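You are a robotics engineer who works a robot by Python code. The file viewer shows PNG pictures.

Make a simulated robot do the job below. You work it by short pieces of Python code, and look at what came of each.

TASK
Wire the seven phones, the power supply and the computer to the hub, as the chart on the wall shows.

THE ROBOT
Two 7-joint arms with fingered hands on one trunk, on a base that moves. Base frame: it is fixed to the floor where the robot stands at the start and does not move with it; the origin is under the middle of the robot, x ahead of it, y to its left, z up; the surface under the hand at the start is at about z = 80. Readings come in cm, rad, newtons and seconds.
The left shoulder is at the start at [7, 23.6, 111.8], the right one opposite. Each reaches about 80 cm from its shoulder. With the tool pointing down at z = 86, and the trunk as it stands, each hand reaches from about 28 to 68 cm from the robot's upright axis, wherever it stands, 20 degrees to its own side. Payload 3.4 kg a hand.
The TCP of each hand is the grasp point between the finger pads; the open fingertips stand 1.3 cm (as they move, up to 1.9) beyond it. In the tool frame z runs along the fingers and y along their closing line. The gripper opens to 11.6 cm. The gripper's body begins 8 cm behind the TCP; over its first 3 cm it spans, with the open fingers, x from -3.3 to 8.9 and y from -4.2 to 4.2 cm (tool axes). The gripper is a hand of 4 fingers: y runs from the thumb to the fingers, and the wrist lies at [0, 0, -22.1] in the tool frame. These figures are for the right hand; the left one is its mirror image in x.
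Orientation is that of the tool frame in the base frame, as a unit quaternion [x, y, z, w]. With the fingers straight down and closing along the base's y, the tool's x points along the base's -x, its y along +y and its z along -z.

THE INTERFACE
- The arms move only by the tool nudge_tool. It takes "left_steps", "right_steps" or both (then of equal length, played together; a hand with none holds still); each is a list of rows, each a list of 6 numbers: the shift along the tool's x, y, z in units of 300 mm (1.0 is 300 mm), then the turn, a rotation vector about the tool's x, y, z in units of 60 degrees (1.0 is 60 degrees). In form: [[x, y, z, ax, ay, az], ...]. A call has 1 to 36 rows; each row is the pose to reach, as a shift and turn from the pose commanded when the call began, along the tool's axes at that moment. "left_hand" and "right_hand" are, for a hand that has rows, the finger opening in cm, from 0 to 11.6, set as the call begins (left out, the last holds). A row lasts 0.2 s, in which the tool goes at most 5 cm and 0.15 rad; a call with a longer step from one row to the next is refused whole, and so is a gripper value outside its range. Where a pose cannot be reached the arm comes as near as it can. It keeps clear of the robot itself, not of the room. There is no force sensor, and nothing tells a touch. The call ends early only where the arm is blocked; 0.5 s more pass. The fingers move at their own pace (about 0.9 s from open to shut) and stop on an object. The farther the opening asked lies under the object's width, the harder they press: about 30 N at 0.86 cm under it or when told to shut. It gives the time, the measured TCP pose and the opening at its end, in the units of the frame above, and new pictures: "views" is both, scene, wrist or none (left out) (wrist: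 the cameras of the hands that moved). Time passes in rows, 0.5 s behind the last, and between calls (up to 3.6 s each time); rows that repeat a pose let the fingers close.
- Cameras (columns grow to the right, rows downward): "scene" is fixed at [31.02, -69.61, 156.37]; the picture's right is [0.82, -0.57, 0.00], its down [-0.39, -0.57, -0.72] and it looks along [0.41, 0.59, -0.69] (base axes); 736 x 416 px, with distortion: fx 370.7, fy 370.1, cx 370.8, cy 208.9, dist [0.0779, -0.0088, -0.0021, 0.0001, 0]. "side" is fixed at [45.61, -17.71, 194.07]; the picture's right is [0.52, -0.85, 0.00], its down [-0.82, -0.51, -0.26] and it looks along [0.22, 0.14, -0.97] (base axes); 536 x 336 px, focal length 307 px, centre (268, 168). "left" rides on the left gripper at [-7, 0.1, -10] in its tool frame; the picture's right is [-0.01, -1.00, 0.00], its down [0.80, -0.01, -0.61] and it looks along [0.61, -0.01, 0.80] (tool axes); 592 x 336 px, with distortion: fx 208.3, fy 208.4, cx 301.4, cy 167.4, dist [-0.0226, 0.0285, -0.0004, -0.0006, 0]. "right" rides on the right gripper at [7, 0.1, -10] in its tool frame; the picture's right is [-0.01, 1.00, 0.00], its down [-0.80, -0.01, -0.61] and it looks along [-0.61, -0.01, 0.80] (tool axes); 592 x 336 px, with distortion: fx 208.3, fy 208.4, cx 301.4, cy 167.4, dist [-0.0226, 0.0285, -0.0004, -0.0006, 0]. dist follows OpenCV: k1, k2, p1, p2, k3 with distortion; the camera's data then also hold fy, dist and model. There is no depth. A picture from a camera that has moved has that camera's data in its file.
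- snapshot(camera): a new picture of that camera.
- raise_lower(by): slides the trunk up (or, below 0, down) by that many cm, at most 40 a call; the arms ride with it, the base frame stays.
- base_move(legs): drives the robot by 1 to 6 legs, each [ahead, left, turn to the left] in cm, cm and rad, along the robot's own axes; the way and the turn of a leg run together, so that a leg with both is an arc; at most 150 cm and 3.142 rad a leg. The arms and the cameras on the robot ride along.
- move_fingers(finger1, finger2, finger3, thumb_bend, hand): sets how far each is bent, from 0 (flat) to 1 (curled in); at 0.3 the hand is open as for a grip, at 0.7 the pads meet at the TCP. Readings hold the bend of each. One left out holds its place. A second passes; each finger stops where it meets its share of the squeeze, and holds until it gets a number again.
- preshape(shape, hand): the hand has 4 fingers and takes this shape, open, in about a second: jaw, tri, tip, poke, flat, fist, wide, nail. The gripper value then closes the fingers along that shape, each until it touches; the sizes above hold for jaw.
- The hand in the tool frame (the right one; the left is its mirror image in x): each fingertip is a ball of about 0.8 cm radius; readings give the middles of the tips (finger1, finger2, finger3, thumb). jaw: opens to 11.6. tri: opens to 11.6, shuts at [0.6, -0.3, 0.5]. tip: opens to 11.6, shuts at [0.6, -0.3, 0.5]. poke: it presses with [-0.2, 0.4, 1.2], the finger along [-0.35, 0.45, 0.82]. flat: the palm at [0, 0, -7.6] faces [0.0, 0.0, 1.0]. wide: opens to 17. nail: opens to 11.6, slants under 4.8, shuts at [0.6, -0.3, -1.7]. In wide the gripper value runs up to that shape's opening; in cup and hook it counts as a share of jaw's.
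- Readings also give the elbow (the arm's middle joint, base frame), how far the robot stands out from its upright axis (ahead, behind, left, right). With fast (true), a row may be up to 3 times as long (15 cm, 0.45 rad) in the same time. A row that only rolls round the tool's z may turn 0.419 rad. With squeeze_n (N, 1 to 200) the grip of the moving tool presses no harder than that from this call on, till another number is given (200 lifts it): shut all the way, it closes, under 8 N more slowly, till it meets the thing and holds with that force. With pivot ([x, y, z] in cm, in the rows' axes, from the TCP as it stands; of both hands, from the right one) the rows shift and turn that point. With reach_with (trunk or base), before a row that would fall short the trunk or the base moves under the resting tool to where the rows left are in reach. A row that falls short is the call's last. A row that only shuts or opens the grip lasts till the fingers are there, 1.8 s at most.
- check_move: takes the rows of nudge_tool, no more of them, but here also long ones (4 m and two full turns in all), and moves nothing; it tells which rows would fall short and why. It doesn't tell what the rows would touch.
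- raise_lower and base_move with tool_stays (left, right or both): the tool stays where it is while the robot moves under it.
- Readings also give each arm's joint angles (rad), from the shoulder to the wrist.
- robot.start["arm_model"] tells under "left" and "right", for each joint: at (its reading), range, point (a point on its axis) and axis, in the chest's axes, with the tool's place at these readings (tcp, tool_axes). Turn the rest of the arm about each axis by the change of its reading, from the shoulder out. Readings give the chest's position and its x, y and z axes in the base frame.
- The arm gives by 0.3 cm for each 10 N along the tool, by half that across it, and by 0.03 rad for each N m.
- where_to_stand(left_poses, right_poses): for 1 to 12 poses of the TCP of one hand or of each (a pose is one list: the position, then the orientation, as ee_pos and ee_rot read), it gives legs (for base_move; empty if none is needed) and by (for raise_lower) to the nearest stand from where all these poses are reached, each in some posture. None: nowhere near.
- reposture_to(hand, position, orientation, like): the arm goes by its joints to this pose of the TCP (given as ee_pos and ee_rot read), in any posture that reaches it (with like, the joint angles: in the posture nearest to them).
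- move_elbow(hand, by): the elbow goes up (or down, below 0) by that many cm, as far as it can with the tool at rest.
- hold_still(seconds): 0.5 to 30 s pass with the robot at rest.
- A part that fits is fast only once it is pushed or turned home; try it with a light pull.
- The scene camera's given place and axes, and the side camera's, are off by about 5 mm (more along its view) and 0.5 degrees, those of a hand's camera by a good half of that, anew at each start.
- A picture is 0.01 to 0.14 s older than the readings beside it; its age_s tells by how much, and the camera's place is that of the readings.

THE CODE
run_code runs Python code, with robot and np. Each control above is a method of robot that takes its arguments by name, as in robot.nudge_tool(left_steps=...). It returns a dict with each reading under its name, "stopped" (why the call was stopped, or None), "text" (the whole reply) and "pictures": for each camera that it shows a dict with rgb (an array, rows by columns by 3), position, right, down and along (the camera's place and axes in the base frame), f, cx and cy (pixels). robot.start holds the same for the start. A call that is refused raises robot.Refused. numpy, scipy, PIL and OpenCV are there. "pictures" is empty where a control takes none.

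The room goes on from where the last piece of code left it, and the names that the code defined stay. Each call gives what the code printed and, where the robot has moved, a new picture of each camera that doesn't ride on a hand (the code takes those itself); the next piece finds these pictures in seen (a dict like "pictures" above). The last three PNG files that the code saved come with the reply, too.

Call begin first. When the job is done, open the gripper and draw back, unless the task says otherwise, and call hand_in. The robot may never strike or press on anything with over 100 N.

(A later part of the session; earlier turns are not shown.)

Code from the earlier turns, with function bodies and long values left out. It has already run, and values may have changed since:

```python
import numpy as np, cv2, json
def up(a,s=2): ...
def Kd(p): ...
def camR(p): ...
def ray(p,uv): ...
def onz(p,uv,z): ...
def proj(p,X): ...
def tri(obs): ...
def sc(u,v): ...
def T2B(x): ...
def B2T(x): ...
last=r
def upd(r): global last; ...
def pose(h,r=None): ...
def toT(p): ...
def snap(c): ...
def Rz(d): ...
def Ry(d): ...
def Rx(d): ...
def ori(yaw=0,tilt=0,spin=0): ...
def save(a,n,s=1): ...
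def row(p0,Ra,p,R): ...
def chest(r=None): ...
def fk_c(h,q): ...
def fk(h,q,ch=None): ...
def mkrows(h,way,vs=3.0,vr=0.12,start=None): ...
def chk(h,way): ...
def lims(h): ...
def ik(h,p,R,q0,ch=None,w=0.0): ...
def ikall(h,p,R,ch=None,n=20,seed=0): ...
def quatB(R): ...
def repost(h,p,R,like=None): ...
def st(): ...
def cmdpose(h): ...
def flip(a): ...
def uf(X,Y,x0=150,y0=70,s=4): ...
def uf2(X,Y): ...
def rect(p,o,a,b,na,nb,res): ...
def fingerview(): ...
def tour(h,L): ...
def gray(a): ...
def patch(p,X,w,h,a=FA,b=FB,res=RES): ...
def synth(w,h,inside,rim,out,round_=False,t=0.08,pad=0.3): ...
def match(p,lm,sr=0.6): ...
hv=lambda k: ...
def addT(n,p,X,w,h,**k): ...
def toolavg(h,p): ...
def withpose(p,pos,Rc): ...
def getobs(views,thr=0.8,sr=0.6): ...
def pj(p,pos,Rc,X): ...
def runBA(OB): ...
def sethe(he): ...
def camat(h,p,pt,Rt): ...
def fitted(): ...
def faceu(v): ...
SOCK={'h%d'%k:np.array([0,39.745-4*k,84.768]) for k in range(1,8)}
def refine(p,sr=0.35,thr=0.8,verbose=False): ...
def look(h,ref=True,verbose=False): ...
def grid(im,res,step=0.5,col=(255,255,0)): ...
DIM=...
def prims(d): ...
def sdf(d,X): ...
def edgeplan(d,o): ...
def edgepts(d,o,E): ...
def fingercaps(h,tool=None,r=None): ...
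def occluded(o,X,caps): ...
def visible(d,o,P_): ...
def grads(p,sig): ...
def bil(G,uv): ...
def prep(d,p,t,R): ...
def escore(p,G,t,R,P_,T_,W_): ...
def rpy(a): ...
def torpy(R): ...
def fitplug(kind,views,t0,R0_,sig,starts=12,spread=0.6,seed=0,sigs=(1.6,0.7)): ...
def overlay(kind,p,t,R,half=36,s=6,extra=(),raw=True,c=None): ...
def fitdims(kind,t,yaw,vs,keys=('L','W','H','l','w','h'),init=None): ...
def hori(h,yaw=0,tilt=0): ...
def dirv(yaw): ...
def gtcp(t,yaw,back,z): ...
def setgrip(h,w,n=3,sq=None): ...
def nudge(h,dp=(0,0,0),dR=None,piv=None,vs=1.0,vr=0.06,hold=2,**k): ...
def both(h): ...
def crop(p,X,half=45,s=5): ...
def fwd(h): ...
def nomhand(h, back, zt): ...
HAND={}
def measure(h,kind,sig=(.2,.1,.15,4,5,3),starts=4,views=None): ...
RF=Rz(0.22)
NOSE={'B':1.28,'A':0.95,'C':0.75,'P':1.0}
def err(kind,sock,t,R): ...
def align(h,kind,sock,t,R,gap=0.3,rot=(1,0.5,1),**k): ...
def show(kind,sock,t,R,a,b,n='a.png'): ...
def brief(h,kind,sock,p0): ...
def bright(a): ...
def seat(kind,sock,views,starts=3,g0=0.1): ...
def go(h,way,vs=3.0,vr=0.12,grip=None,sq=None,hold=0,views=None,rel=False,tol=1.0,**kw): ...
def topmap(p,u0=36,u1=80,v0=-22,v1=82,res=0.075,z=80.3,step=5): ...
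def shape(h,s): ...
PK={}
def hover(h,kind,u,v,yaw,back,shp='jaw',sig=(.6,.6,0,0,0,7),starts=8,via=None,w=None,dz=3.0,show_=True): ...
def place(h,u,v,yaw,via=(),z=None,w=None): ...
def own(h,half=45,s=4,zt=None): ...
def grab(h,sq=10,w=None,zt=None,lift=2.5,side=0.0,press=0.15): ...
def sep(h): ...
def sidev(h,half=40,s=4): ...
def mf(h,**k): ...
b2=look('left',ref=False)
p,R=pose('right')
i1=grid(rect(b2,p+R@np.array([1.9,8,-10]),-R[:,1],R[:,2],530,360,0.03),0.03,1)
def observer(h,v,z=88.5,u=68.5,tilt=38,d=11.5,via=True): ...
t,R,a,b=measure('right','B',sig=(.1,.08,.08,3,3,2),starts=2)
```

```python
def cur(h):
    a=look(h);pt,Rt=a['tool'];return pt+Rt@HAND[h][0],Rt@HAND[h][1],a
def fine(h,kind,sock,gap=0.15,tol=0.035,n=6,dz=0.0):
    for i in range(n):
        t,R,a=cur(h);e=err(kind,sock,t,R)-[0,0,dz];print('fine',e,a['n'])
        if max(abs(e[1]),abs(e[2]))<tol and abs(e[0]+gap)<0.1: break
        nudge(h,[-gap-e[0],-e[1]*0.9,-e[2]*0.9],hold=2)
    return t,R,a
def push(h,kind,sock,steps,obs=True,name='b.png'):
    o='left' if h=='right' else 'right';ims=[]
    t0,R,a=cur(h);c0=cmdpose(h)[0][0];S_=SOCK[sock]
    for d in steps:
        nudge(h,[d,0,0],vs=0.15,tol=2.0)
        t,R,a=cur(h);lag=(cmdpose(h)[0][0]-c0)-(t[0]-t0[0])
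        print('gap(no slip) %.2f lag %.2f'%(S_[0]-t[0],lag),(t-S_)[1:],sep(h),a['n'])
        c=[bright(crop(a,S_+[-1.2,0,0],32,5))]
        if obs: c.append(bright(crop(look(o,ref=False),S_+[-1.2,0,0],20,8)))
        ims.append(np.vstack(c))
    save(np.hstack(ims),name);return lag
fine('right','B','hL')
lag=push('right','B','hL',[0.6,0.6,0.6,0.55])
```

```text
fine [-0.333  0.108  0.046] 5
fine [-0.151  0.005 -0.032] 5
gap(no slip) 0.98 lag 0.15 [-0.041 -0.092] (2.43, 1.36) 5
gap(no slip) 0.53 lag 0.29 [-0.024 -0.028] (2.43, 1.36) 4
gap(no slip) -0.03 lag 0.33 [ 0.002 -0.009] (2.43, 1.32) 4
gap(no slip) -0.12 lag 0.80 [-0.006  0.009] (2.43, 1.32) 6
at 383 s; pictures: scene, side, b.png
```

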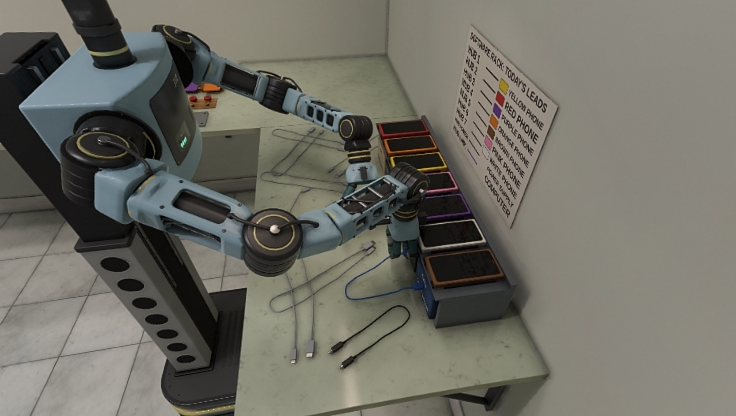

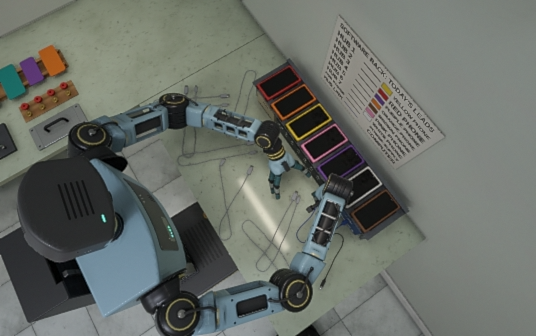

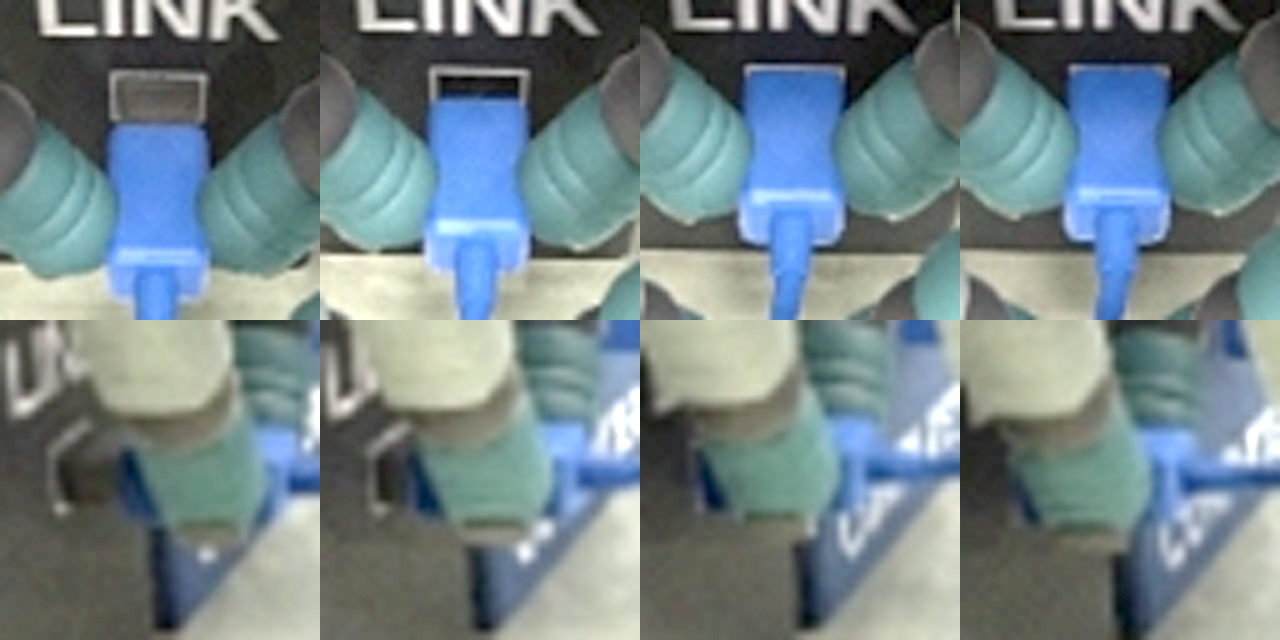

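```python
def release(h,kind,sock,lag,w=None,up_=2.2,back=2.2,check=True):
    nudge(h,[-(lag-0.2),0,0],vs=0.25,tol=2.0)
    setgrip(h,w or DIM[kind]['W']+0.9,5)
    nudge(h,[-0.4,0,up_],vs=0.7,hold=0);nudge(h,[-back+0.4,0,0],vs=1.2,grip=4.5)
    if check:
        a,b=both(h);a['face']=b['face']=SOCK[sock][0]
        t,R=seat(kind,sock,[a,b])
        save(np.hstack([overlay(kind,a,t,R,half=30,s=5),overlay(kind,b,t,R,half=25,s=6)]),'b.png')
release('right','B','hL',lag)
go('left',[([66,32,94],hori('left',-80,30)),([62,48,98],hori('left',-70,20))])
go('right',[([68,8,90],hori('right',0)),([66,14,85],hori('right',30,-5))],grip=9,hold=2)
a=look('right')
save(topmap(a,57,73,5,22,0.02,z=80.5,step=1),'a.png')
```

```text
hL gap -0.01 [0.01  0.028] [-0.112 -0.657  0.229] 238
at 394 s; pictures: scene, side, b.png, a.png
```

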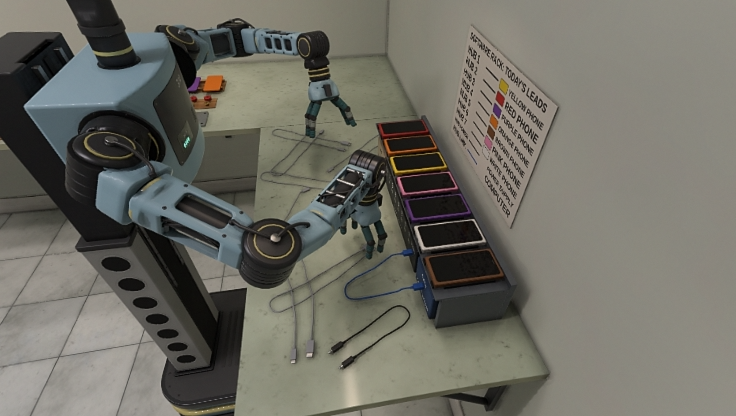

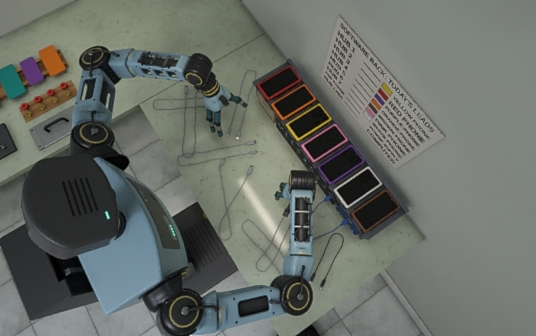

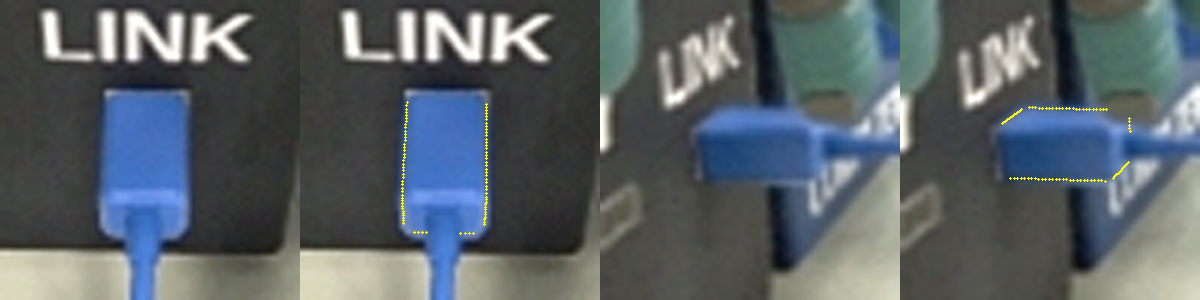

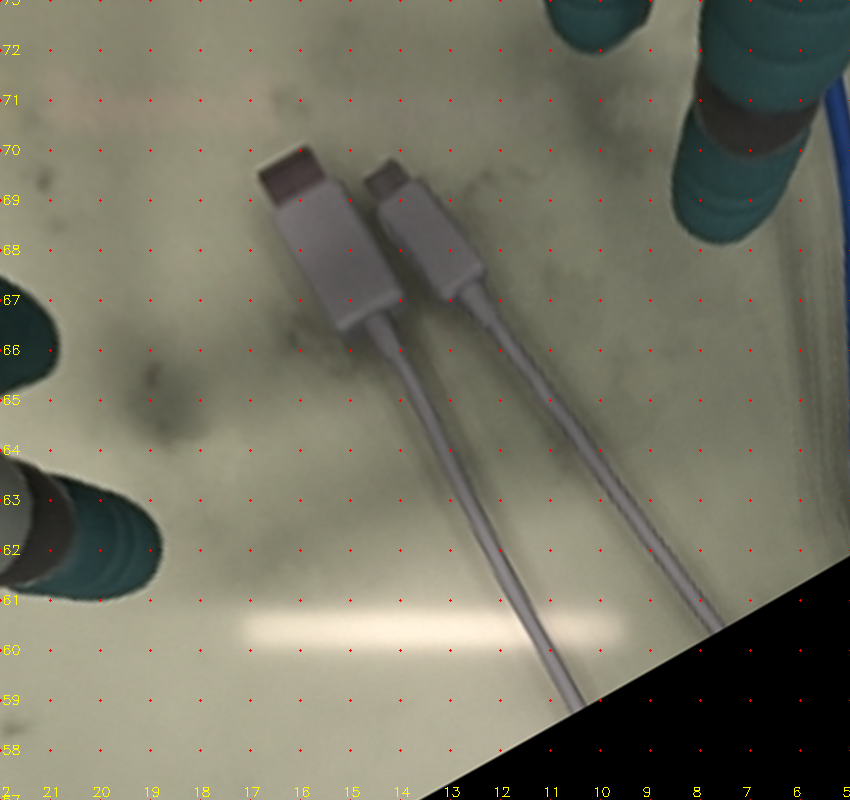

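```python
h='right';yw=32
tp=np.array([65.15,12.3,82.6])-dirv(yw)*1.9
go(h,(tp,hori(h,yw)),grip=0.0,sq=5,hold=6)
a=look(h);nudge(h,tp-a['tool'][0]+[0,0,-1.13],vs=0.4)
ims=[own(h,70,3)]
for w in(1.2,2.4,3.6):
    setgrip(h,w,4);ims.append(own(h,70,3))
save(np.hstack(ims),'a.png')
```

```text
at 405 s; pictures: scene, side, a.png
```

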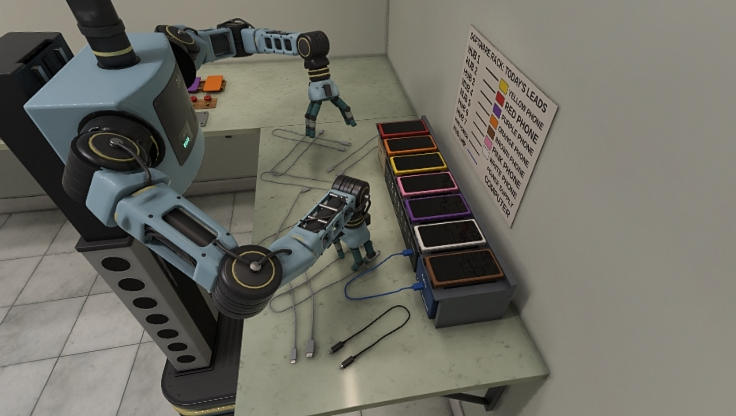

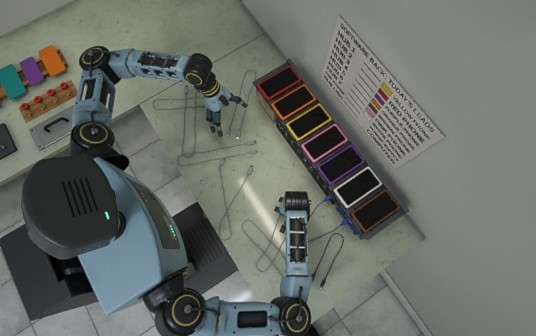

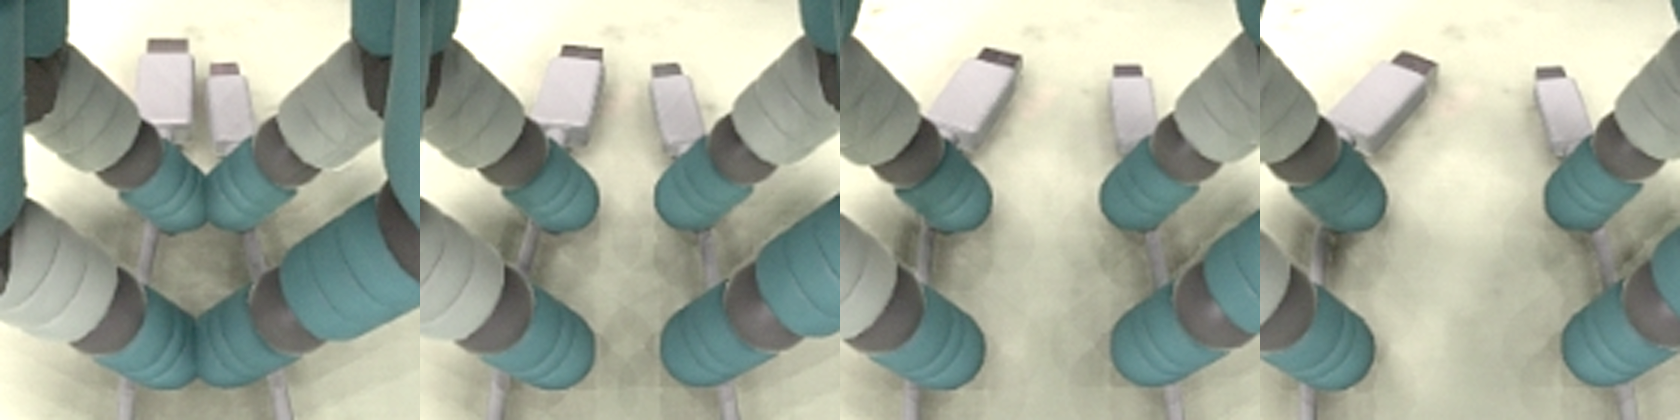

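```python
setgrip(h,2.8,3);nudge(h,[0,0,4],vs=1.0)
hover('right','A',68.9,16.1,3,2.1,shp='nail',w=4.0,starts=8)
```

```text
found [68.344 16.221 80.38 ] 1.0 score 212 n 10
at 410 s; pictures: scene, side, a.png
```

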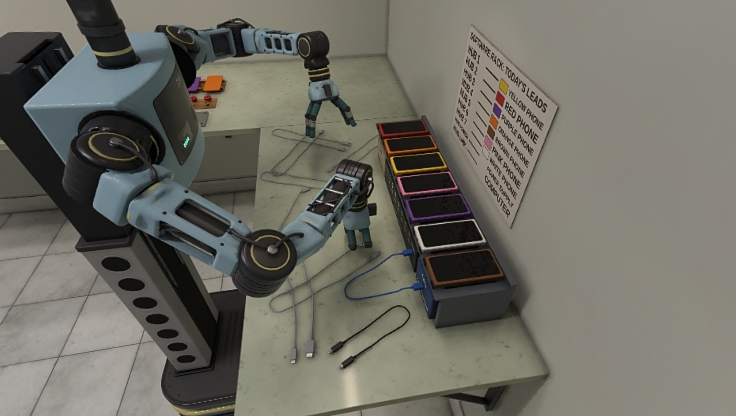

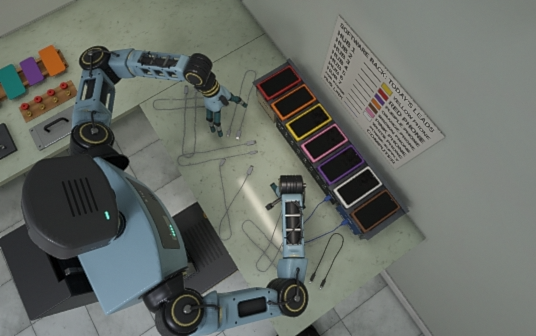

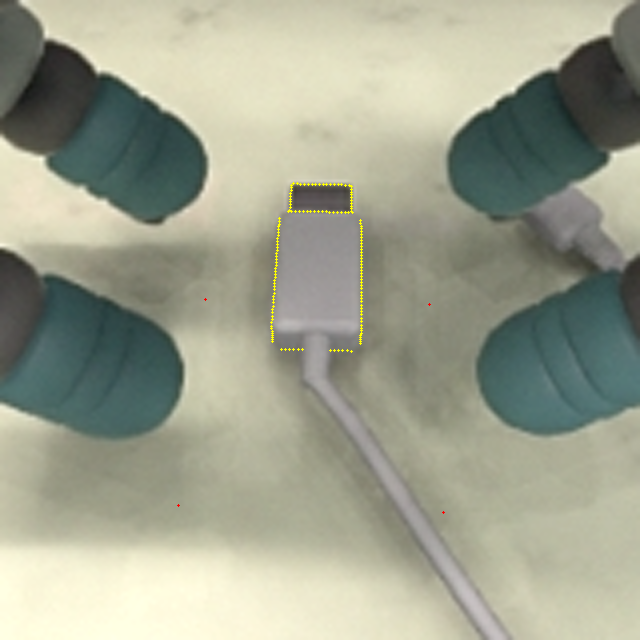

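```python
grab('right',sq=10,lift=3.5,w=3.0)
go('right',[([68.5,11.75,83.7],hori('right',0))],vs=1.2,vr=0.08,hold=2);print(sep('right'))
observer('right',11.75,z=87.5,d=12.5)
t,R,a,b=measure('right','A',sig=(.12,.1,.1,3,3,3),starts=3)
save(np.vstack([overlay('A',a,t,R,half=42,s=5),overlay('A',b,t,R,half=30,s=7)]),'b.png')
```

```text
down [0.015 0.041 0.001]
sep (2.92, 1.15) (2.77, 1.02)
(2.77, 1.02)
plug [72.498 11.688 84.979] rpy [-5.213 -2.155 -0.434] inhand [4.082 0.027 1.325] [-5.387 -2.167 -0.708] score 212 n 4 5
at 421 s; pictures: scene, side, a.png, b.png
```

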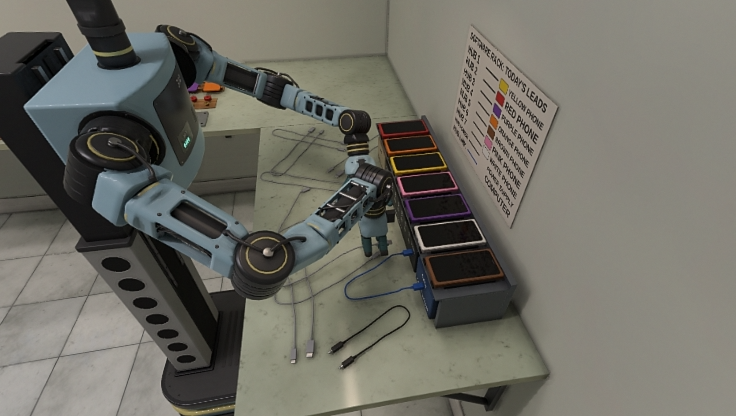

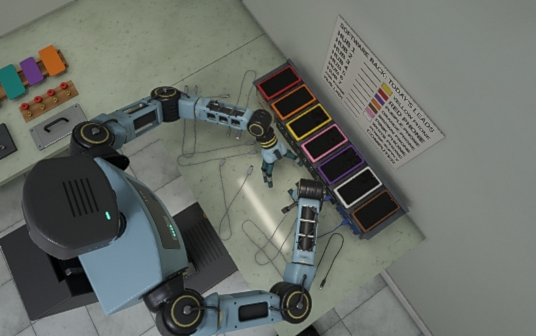

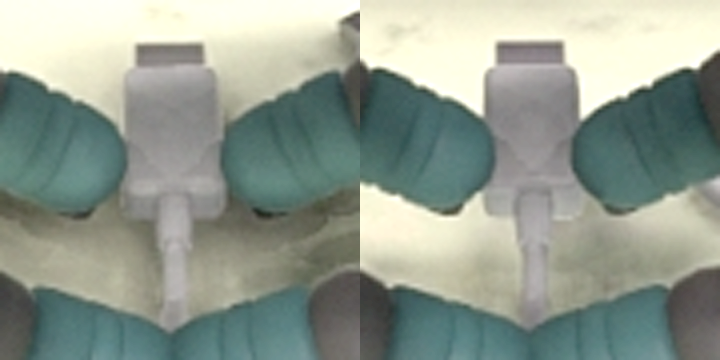

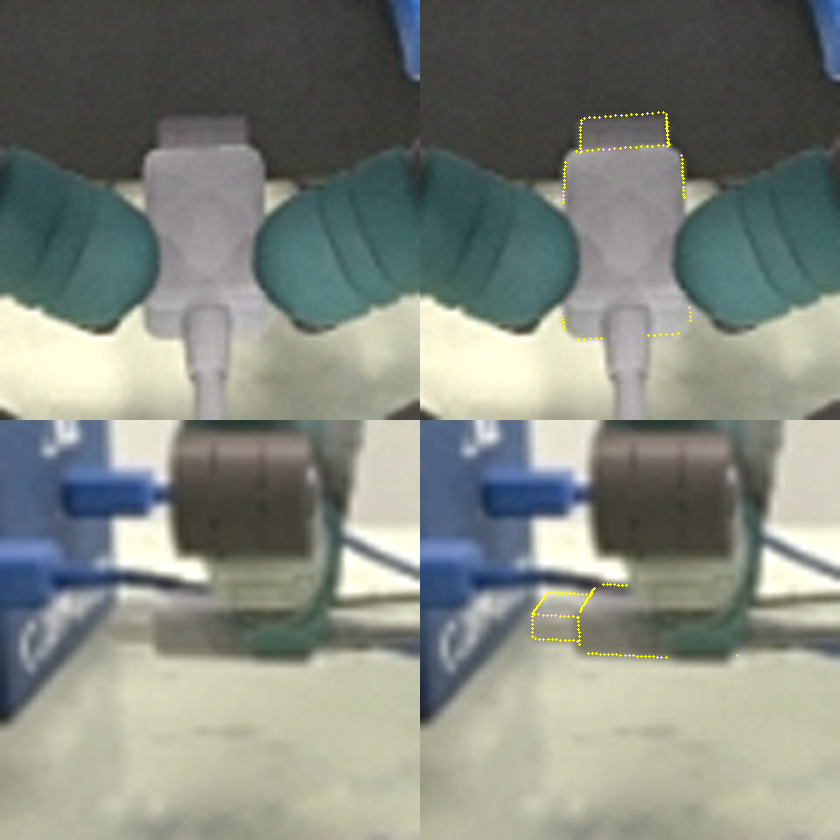

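```python
F=fwd('right');HAND['right']=(F@np.array([4.05,0.03,1.28]),F@rpy([0,-1,0]))
def sethand(h,tilt,yawfix=True):
    """hand orientation with given tilt, yawed and rolled so that the held plug is square"""
    a=torpy(fwd(h).T@HAND[h][1]);return Rz(0.22-a[2])@Ry(-tilt)@Rx(-a[0]*0.7)@hori(h)
def approach(h,kind,sock,tilt,gap):
    a=look(h);pt,Rt=a['tool'];R2=sethand(h,tilt);th,Rh=HAND[h]
    tip=th+Rh@np.array([DIM[kind]['l'],0,0])
    p2=SOCK[sock]-[gap+NOSE[kind]-DIM[kind]['l'],0,0]-R2@tip
    nudge(h,p2-pt,R2@Rt.T,vs=0.8,vr=0.04)
approach('right','A','h7',6,1.0)
t,R,a,b=measure('right','A',sig=(.1,.06,.08,0.8,2.5,2),starts=3);print(err('A','h7',t,R))
approach('right','A','h7',6,0.3)
t,R,a,b=measure('right','A',sig=(.08,.06,.06,0.8,2,2),starts=3);print(err('A','h7',t,R))
def show(kind,sock,t,R,a,b,n='b.png'):
    S_=SOCK[sock]
    save(np.vstack([overlay(kind,a,t,R,half=35,s=6,extra=[S_],c=t+R@[-0.6,0,0]),overlay(kind,b,t,R,half=21,s=10,extra=[S_],c=t+R@[-0.3,0,0])]),n)
show('A','h7',t,R,a,b)
save(np.hstack([flip(a['rgb']),flip(b['rgb'])]),'a.png',1.2)
```

```text
plug [75.957 11.935 84.581] rpy [-0.802 -6.287  0.29 ] inhand [4.159 0.054 1.223] [-0.393 -0.689  0.03 ] score 216 n 5 6
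[-0.901  0.194 -0.098]
plug [76.6   11.723 84.692] rpy [ -0.288 -10.295   0.401] inhand [4.214 0.064 1.23 ] [-0.821 -4.105  0.281] score 274 n 7 8
[-0.258 -0.016  0.07 ]
at 424 s; pictures: scene, side, b.png, a.png
```

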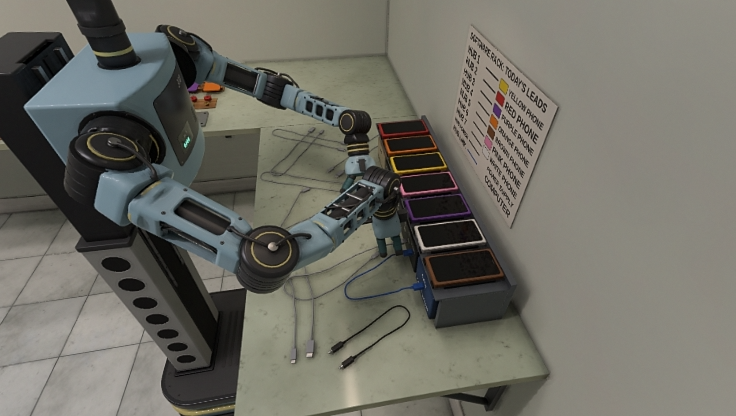

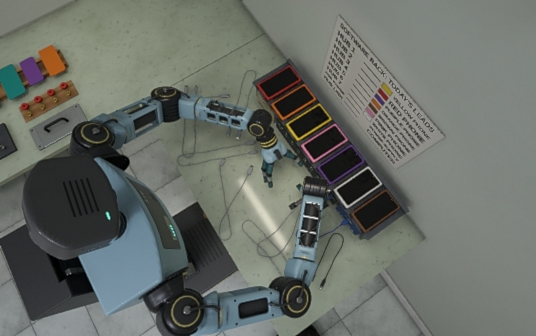

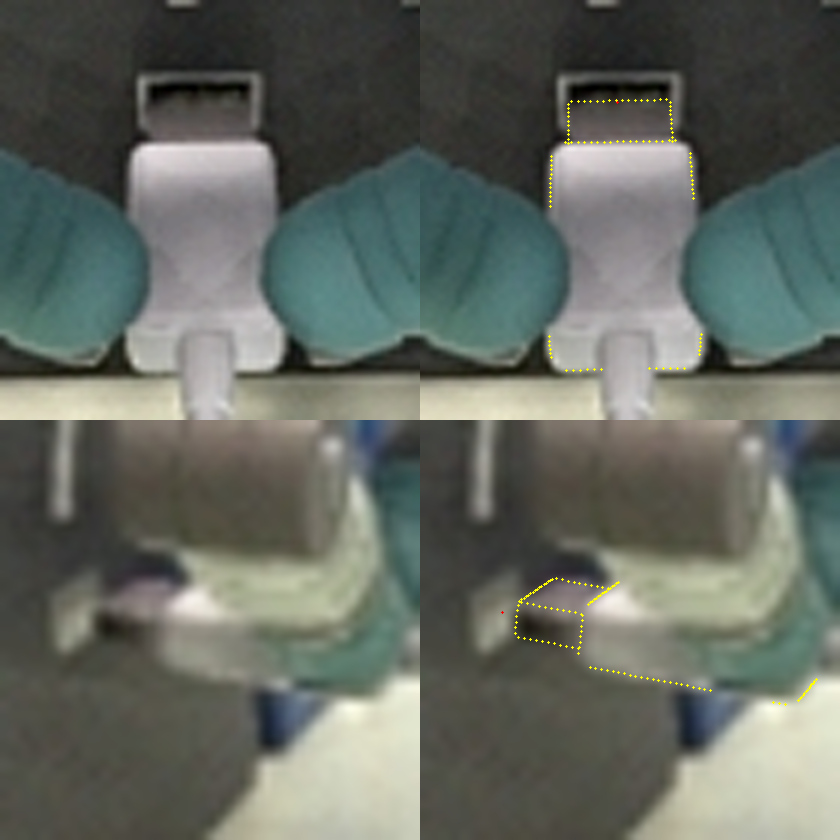

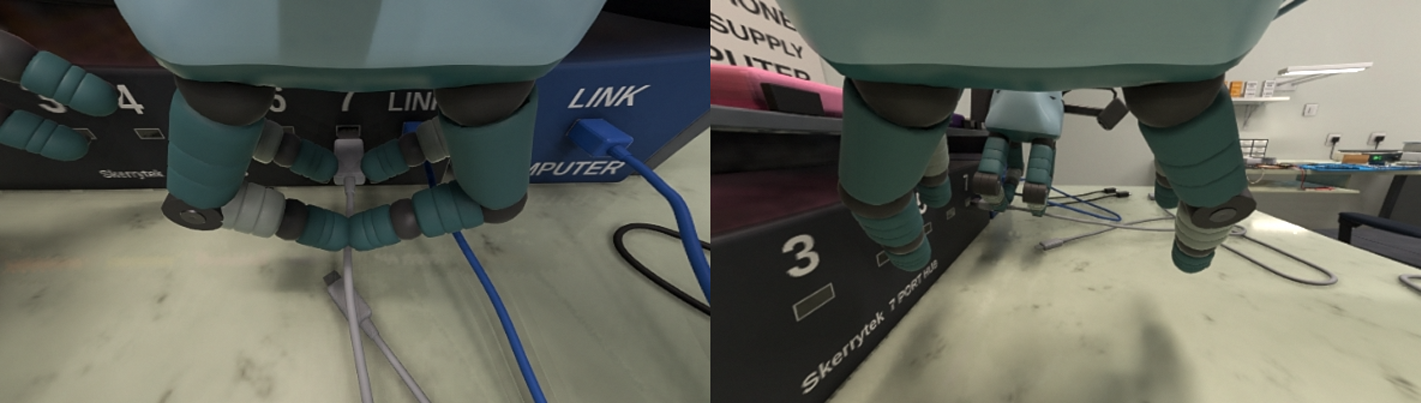

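```python
h='right'
fine(h,'A','h7',gap=0.12)
def frames(h,sock,obs=True):
    o='left' if h=='right' else 'right';S_=SOCK[sock];t,R,a=cur(h)
    print('gap(no slip) %.2f'%(S_[0]-t[0]),'tip',err(PK[h]['kind'],sock,t,R)[1:],sep(h),a['n'])
    c=[bright(crop(a,S_+[-1.2,0,0],32,5))]
    if obs: c.append(bright(crop(look(o,ref=False),S_+[-1.2,0,0.3],20,8)))
    return np.vstack(c)
def pinchpt(h):
    p,R=cmdpose(h);return p+R@fwd(h)@np.array([1.9,0,1.55 if last[h+'_shape']=='nail' else -0.55])
ims=[frames(h,'h7')]
nudge(h,[0.55,0,0.03],vs=0.15,tol=2);ims.append(frames(h,'h7'))
nudge(h,[0.1,0,0.25],Ry(-1.5),pinchpt(h),vs=0.1,vr=0.01,tol=2);ims.append(frames(h,'h7'))
nudge(h,[0.1,0,0.22],Ry(-1.5),pinchpt(h),vs=0.1,vr=0.01,tol=2);ims.append(frames(h,'h7'))
save(np.hstack(ims),'b.png')
```

```text
fine [-0.258 -0.016  0.07 ] 7
fine [-0.15  -0.029 -0.002] 6
gap(no slip) 1.10 tip [-0.029 -0.002] (2.77, 1.02) 6
gap(no slip) 0.60 tip [-0.029  0.041] (2.77, 1.02) 6
gap(no slip) 0.53 tip [0.022 0.327] (2.62, 1.02) 7
gap(no slip) 0.44 tip [-0.024  0.642] (2.62, 1.02) 7
at 428 s; pictures: scene, side, b.png
```

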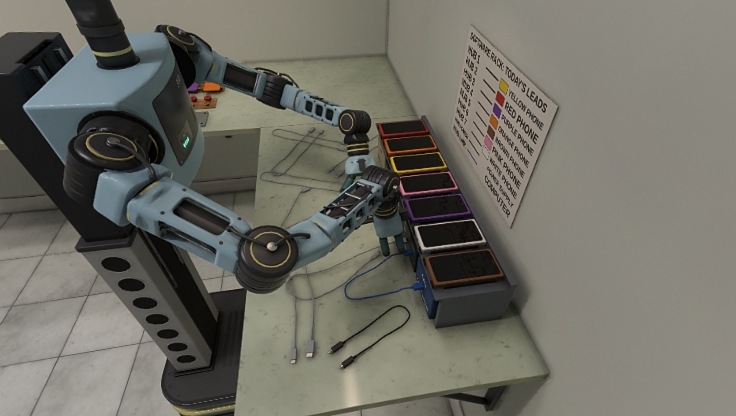

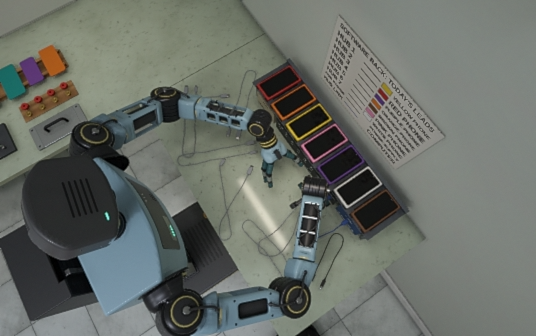

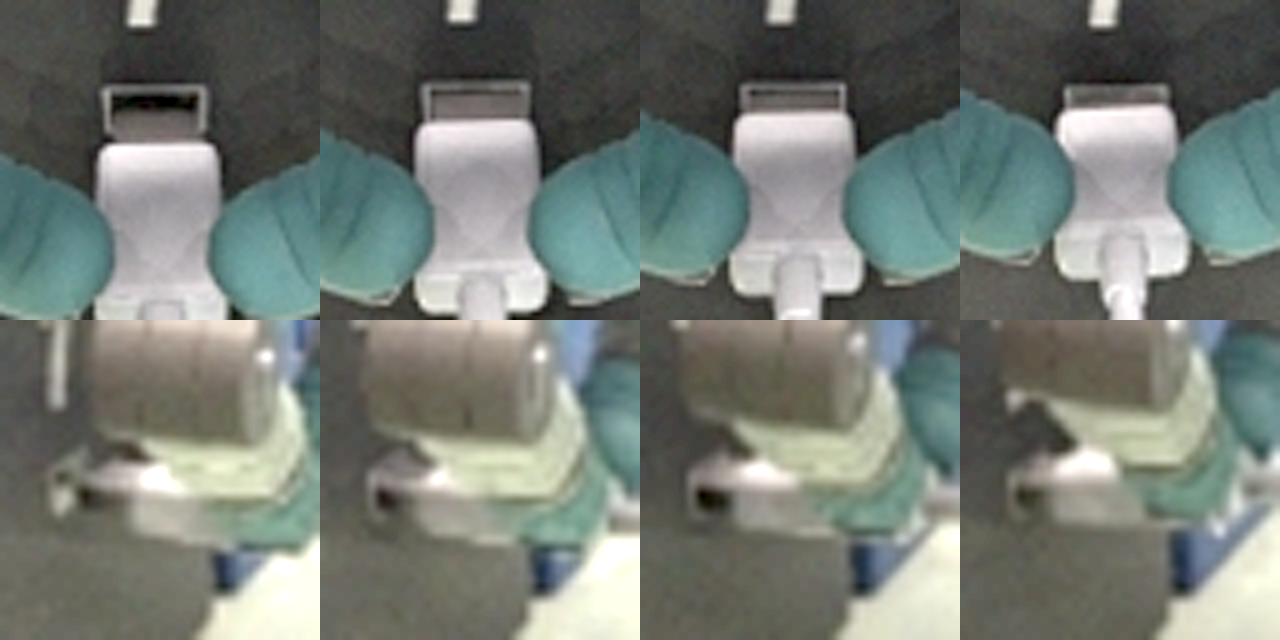

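```python
lag=push('right','A','h7',[0.35,0.35,0.35])
```

```text
gap(no slip) 0.23 lag 0.14 [-0.02   0.562] (2.67, 1.02) 7
gap(no slip) -0.23 lag 0.03 [-0.009  0.606] (2.75, 1.02) 5
gap(no slip) -0.55 lag 0.06 [-0.006  0.549] (2.75, 1.02) 6
at 432 s; pictures: scene, side, b.png
```

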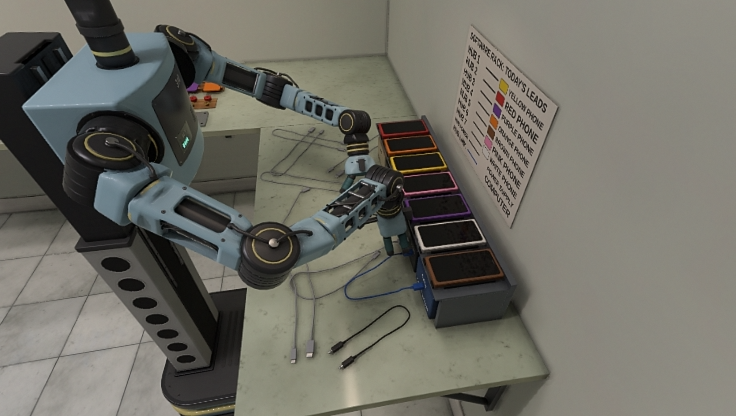

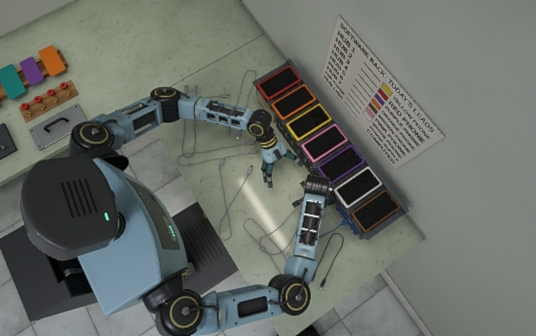

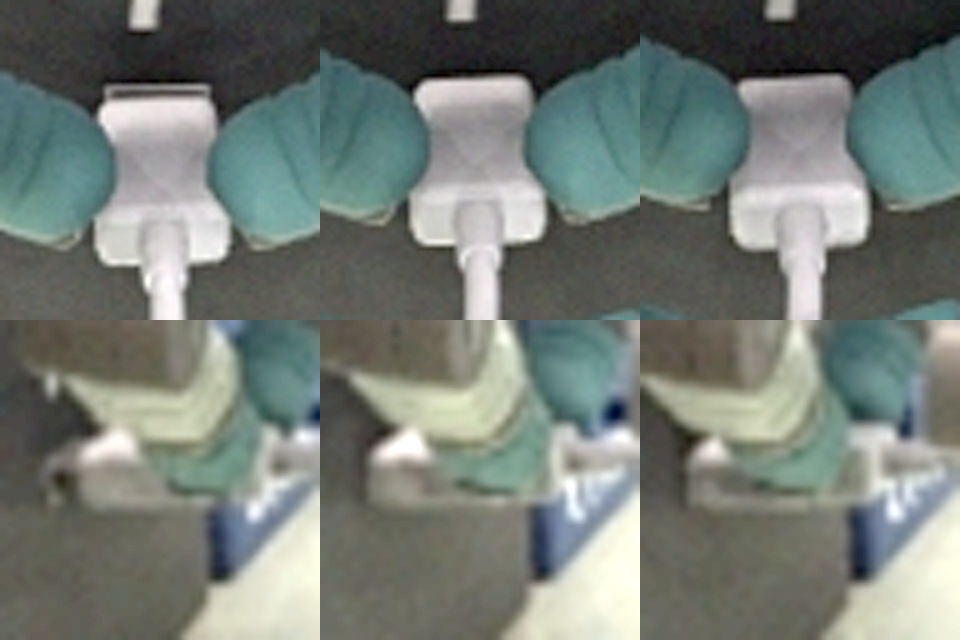

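```python
release('right','A','h7',0.35,w=2.3)
```

```text
h7 gap 0.04 [0.006 0.04 ] [-0.634 -1.161  1.769] 354
at 437 s; pictures: scene, side, b.png
```

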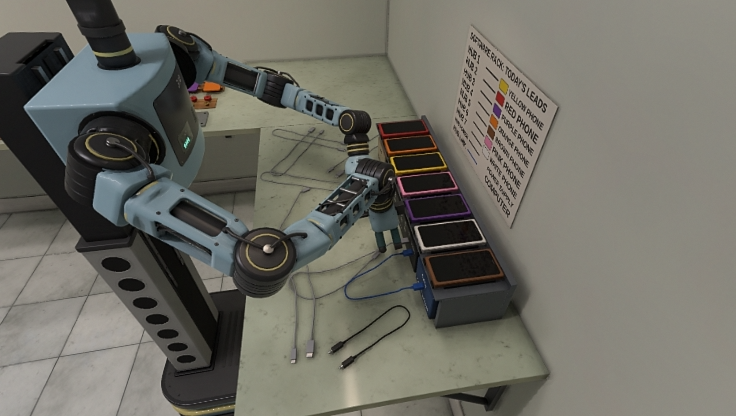

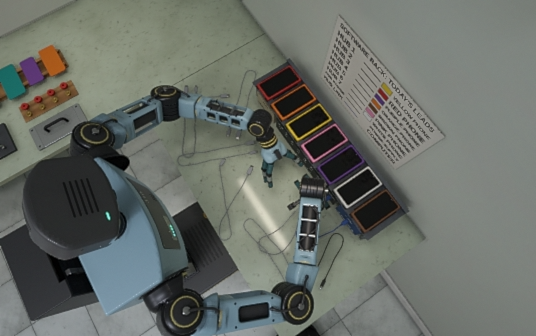

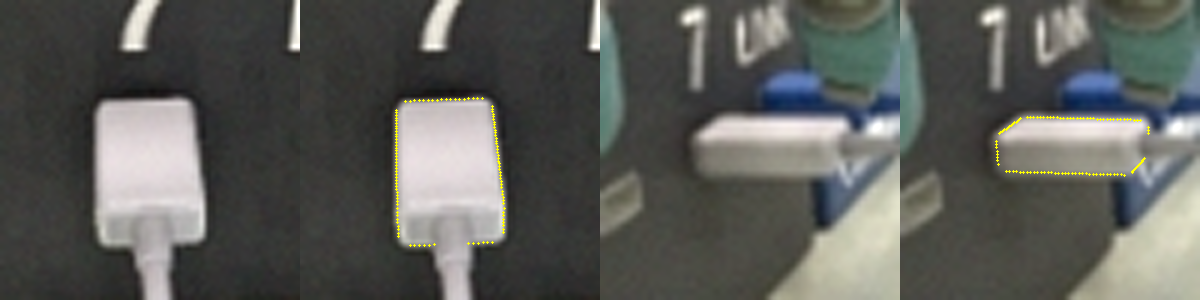

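```python
def regrip(h,kind,sock,back=1.9,tilt=4,sq=20):
    S_=SOCK[sock];R=hori(h,0.22,tilt);tp=S_-[back,0,0]-R@fwd(h)@np.array([1.9,0,-0.55])
    go(h,(tp+[-2,0,5.5],R),hold=0);shape(h,'jaw')
    go(h,(tp+[-0.3,0,2.0],R),grip=DIM[kind]['W']+0.9,hold=4)
    a=look(h);nudge(h,tp-a['tool'][0],vs=0.6)
    a=look(h);nudge(h,(tp-a['tool'][0])*0.9,vs=0.6)
    a=look(h);pt,Rt=a['tool'];HAND[h]=(Rt.T@(S_-pt),Rt.T@RF);print('regrip err',pt-tp)
    setgrip(h,0.0,7,sq=sq);print(sep(h))
go('left',([68,28,90],hori('left',-88,38)))
regrip('right','A','h7')
go('left',([68.5,24.2,87.5],hori('left',-88,38)),hold=2)
lag=push('right','A','h7',[0.4,0.4,-0.8,-0.4,1.1])
```

```text
regrip err [-0.035 -0.031 -0.024]
(2.52, 1.04)
gap(no slip) -0.08 lag 0.32 [-0.001  0.017] (2.52, 1.04) 7
gap(no slip) -0.20 lag 0.61 [0.002 0.011] (2.52, 1.04) 7
gap(no slip) -0.06 lag -0.05 [0.005 0.021] (2.52, 1.04) 7
gap(no slip) 0.12 lag -0.27 [-0.004  0.036] (2.52, 1.04) 7
gap(no slip) -0.17 lag 0.53 [ 0.009 -0.009] (2.52, 1.04) 7
at 454 s; pictures: scene, side, b.png
```

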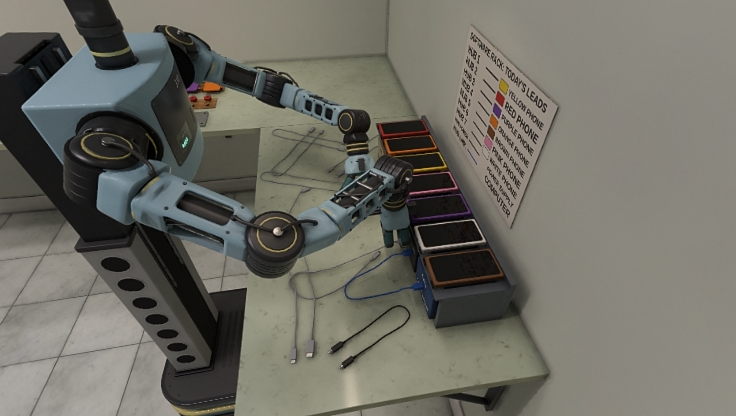

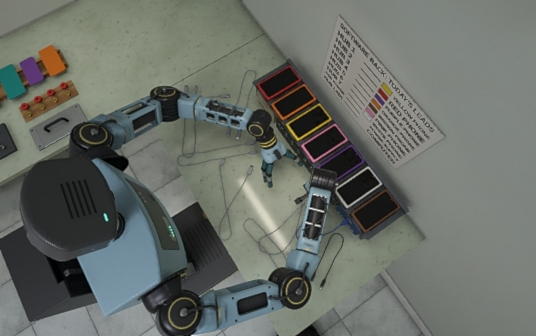

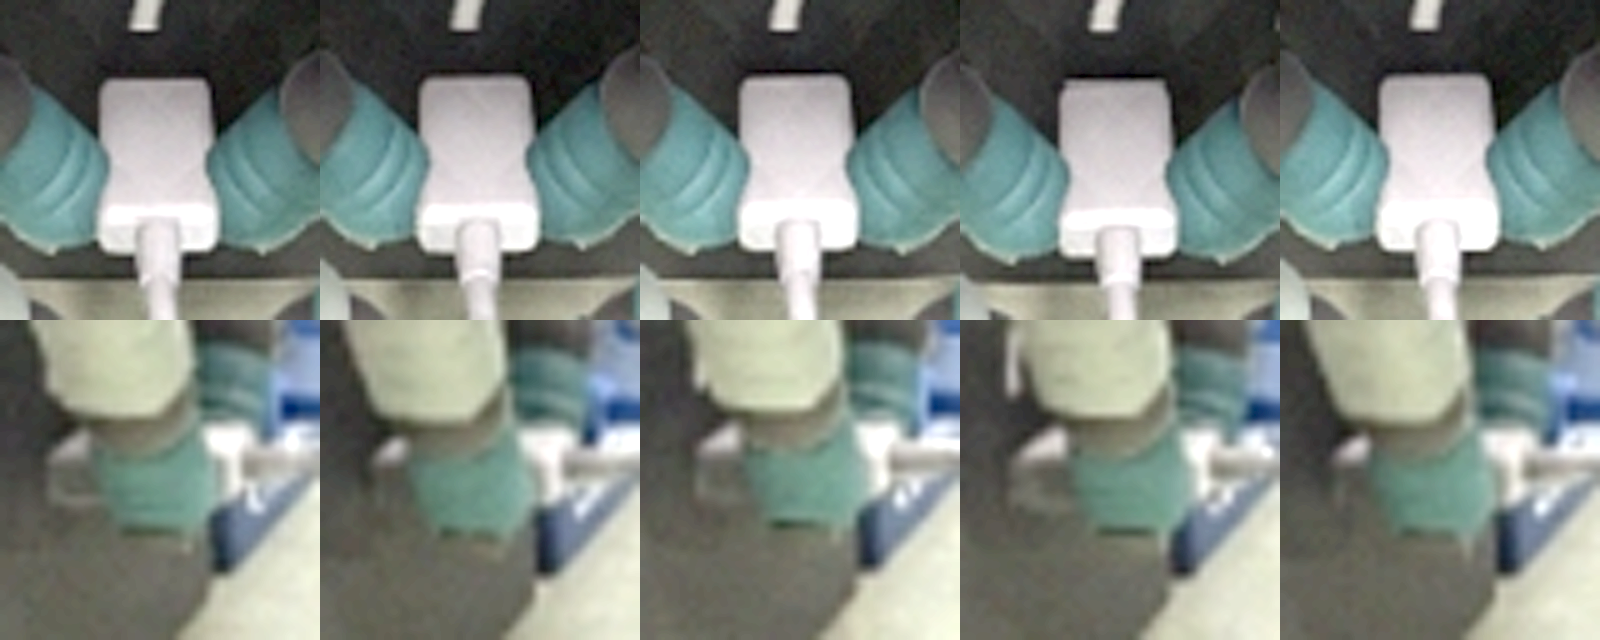

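```python
release('right','A','h7',lag,w=2.4)
go('left',[([66,34,94],hori('left',-80,30)),([62,50,98],hori('left',-70,20))])
go('right',[([66,10,92],hori('right',0)),([50,3,94],hori('right',0,-12))],grip=11.6,hold=2)
a=look('right')
save(topmap(a,38,76,-20,32,0.05),'a.png')
```

```text
h7 gap -0.01 [0.006 0.043] [-0.516 -1.463  0.298] 333
at 464 s; pictures: scene, side, b.png, a.png
```

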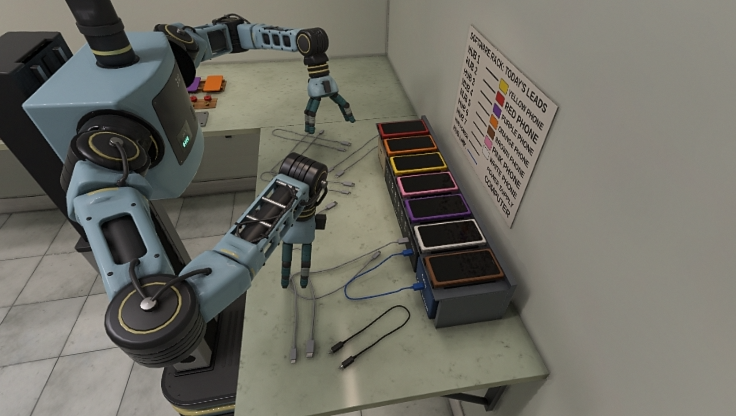

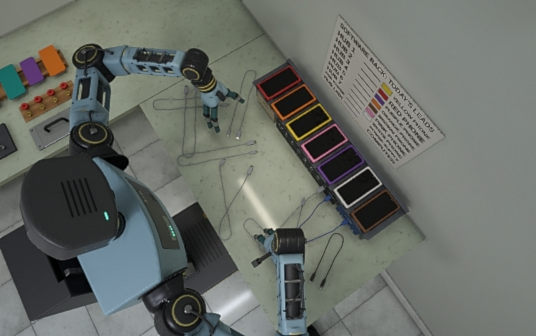

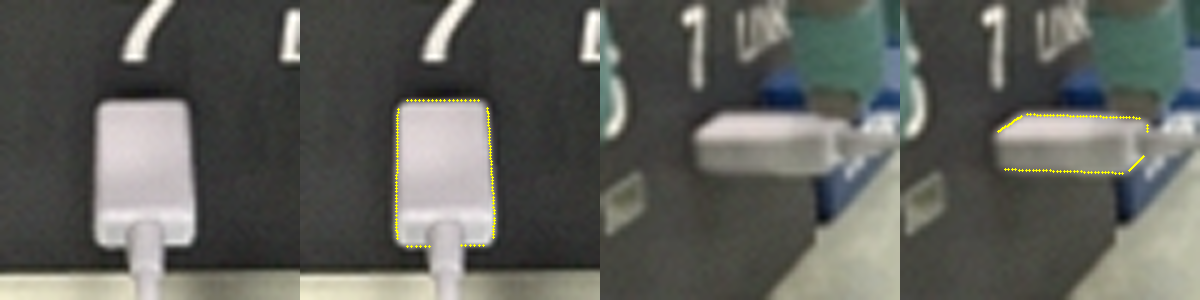

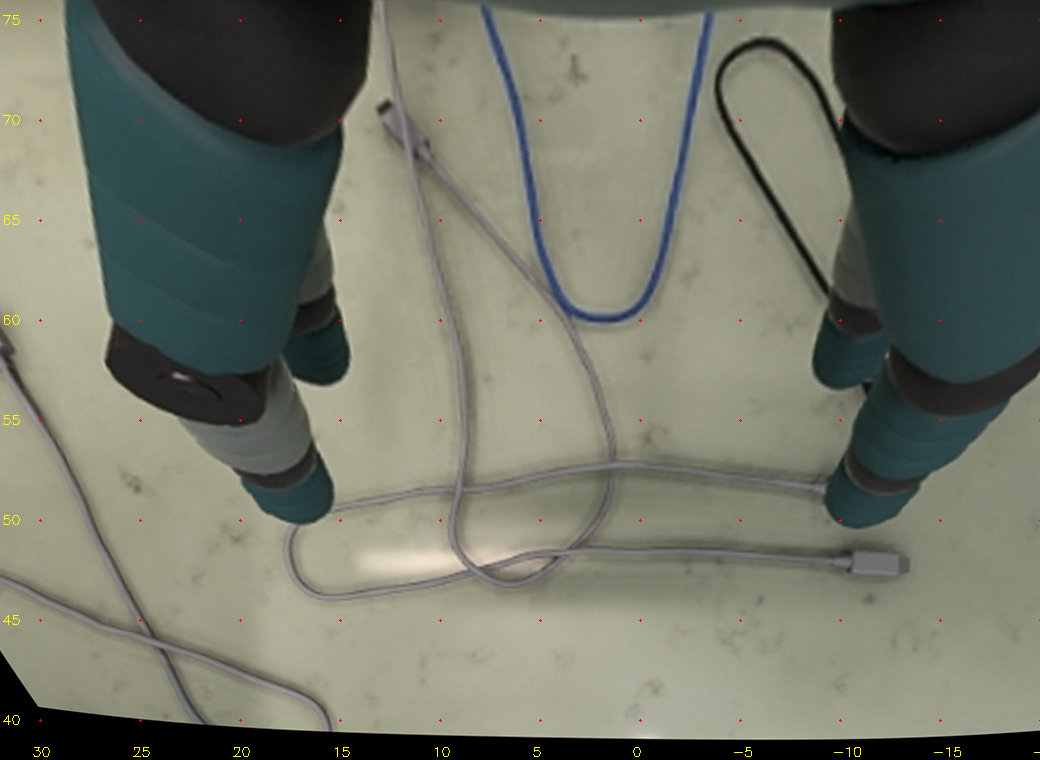

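```python
hover('right','A',51.3,-12.9,-93,2.15,shp='nail',w=4.0,starts=8,via=[([51,-6,90],hori('right',-60))])
```

```text
found [ 51.138 -12.464  80.38 ] -97.6 score 74 n 0
at 469 s; pictures: scene, side, a.png
```

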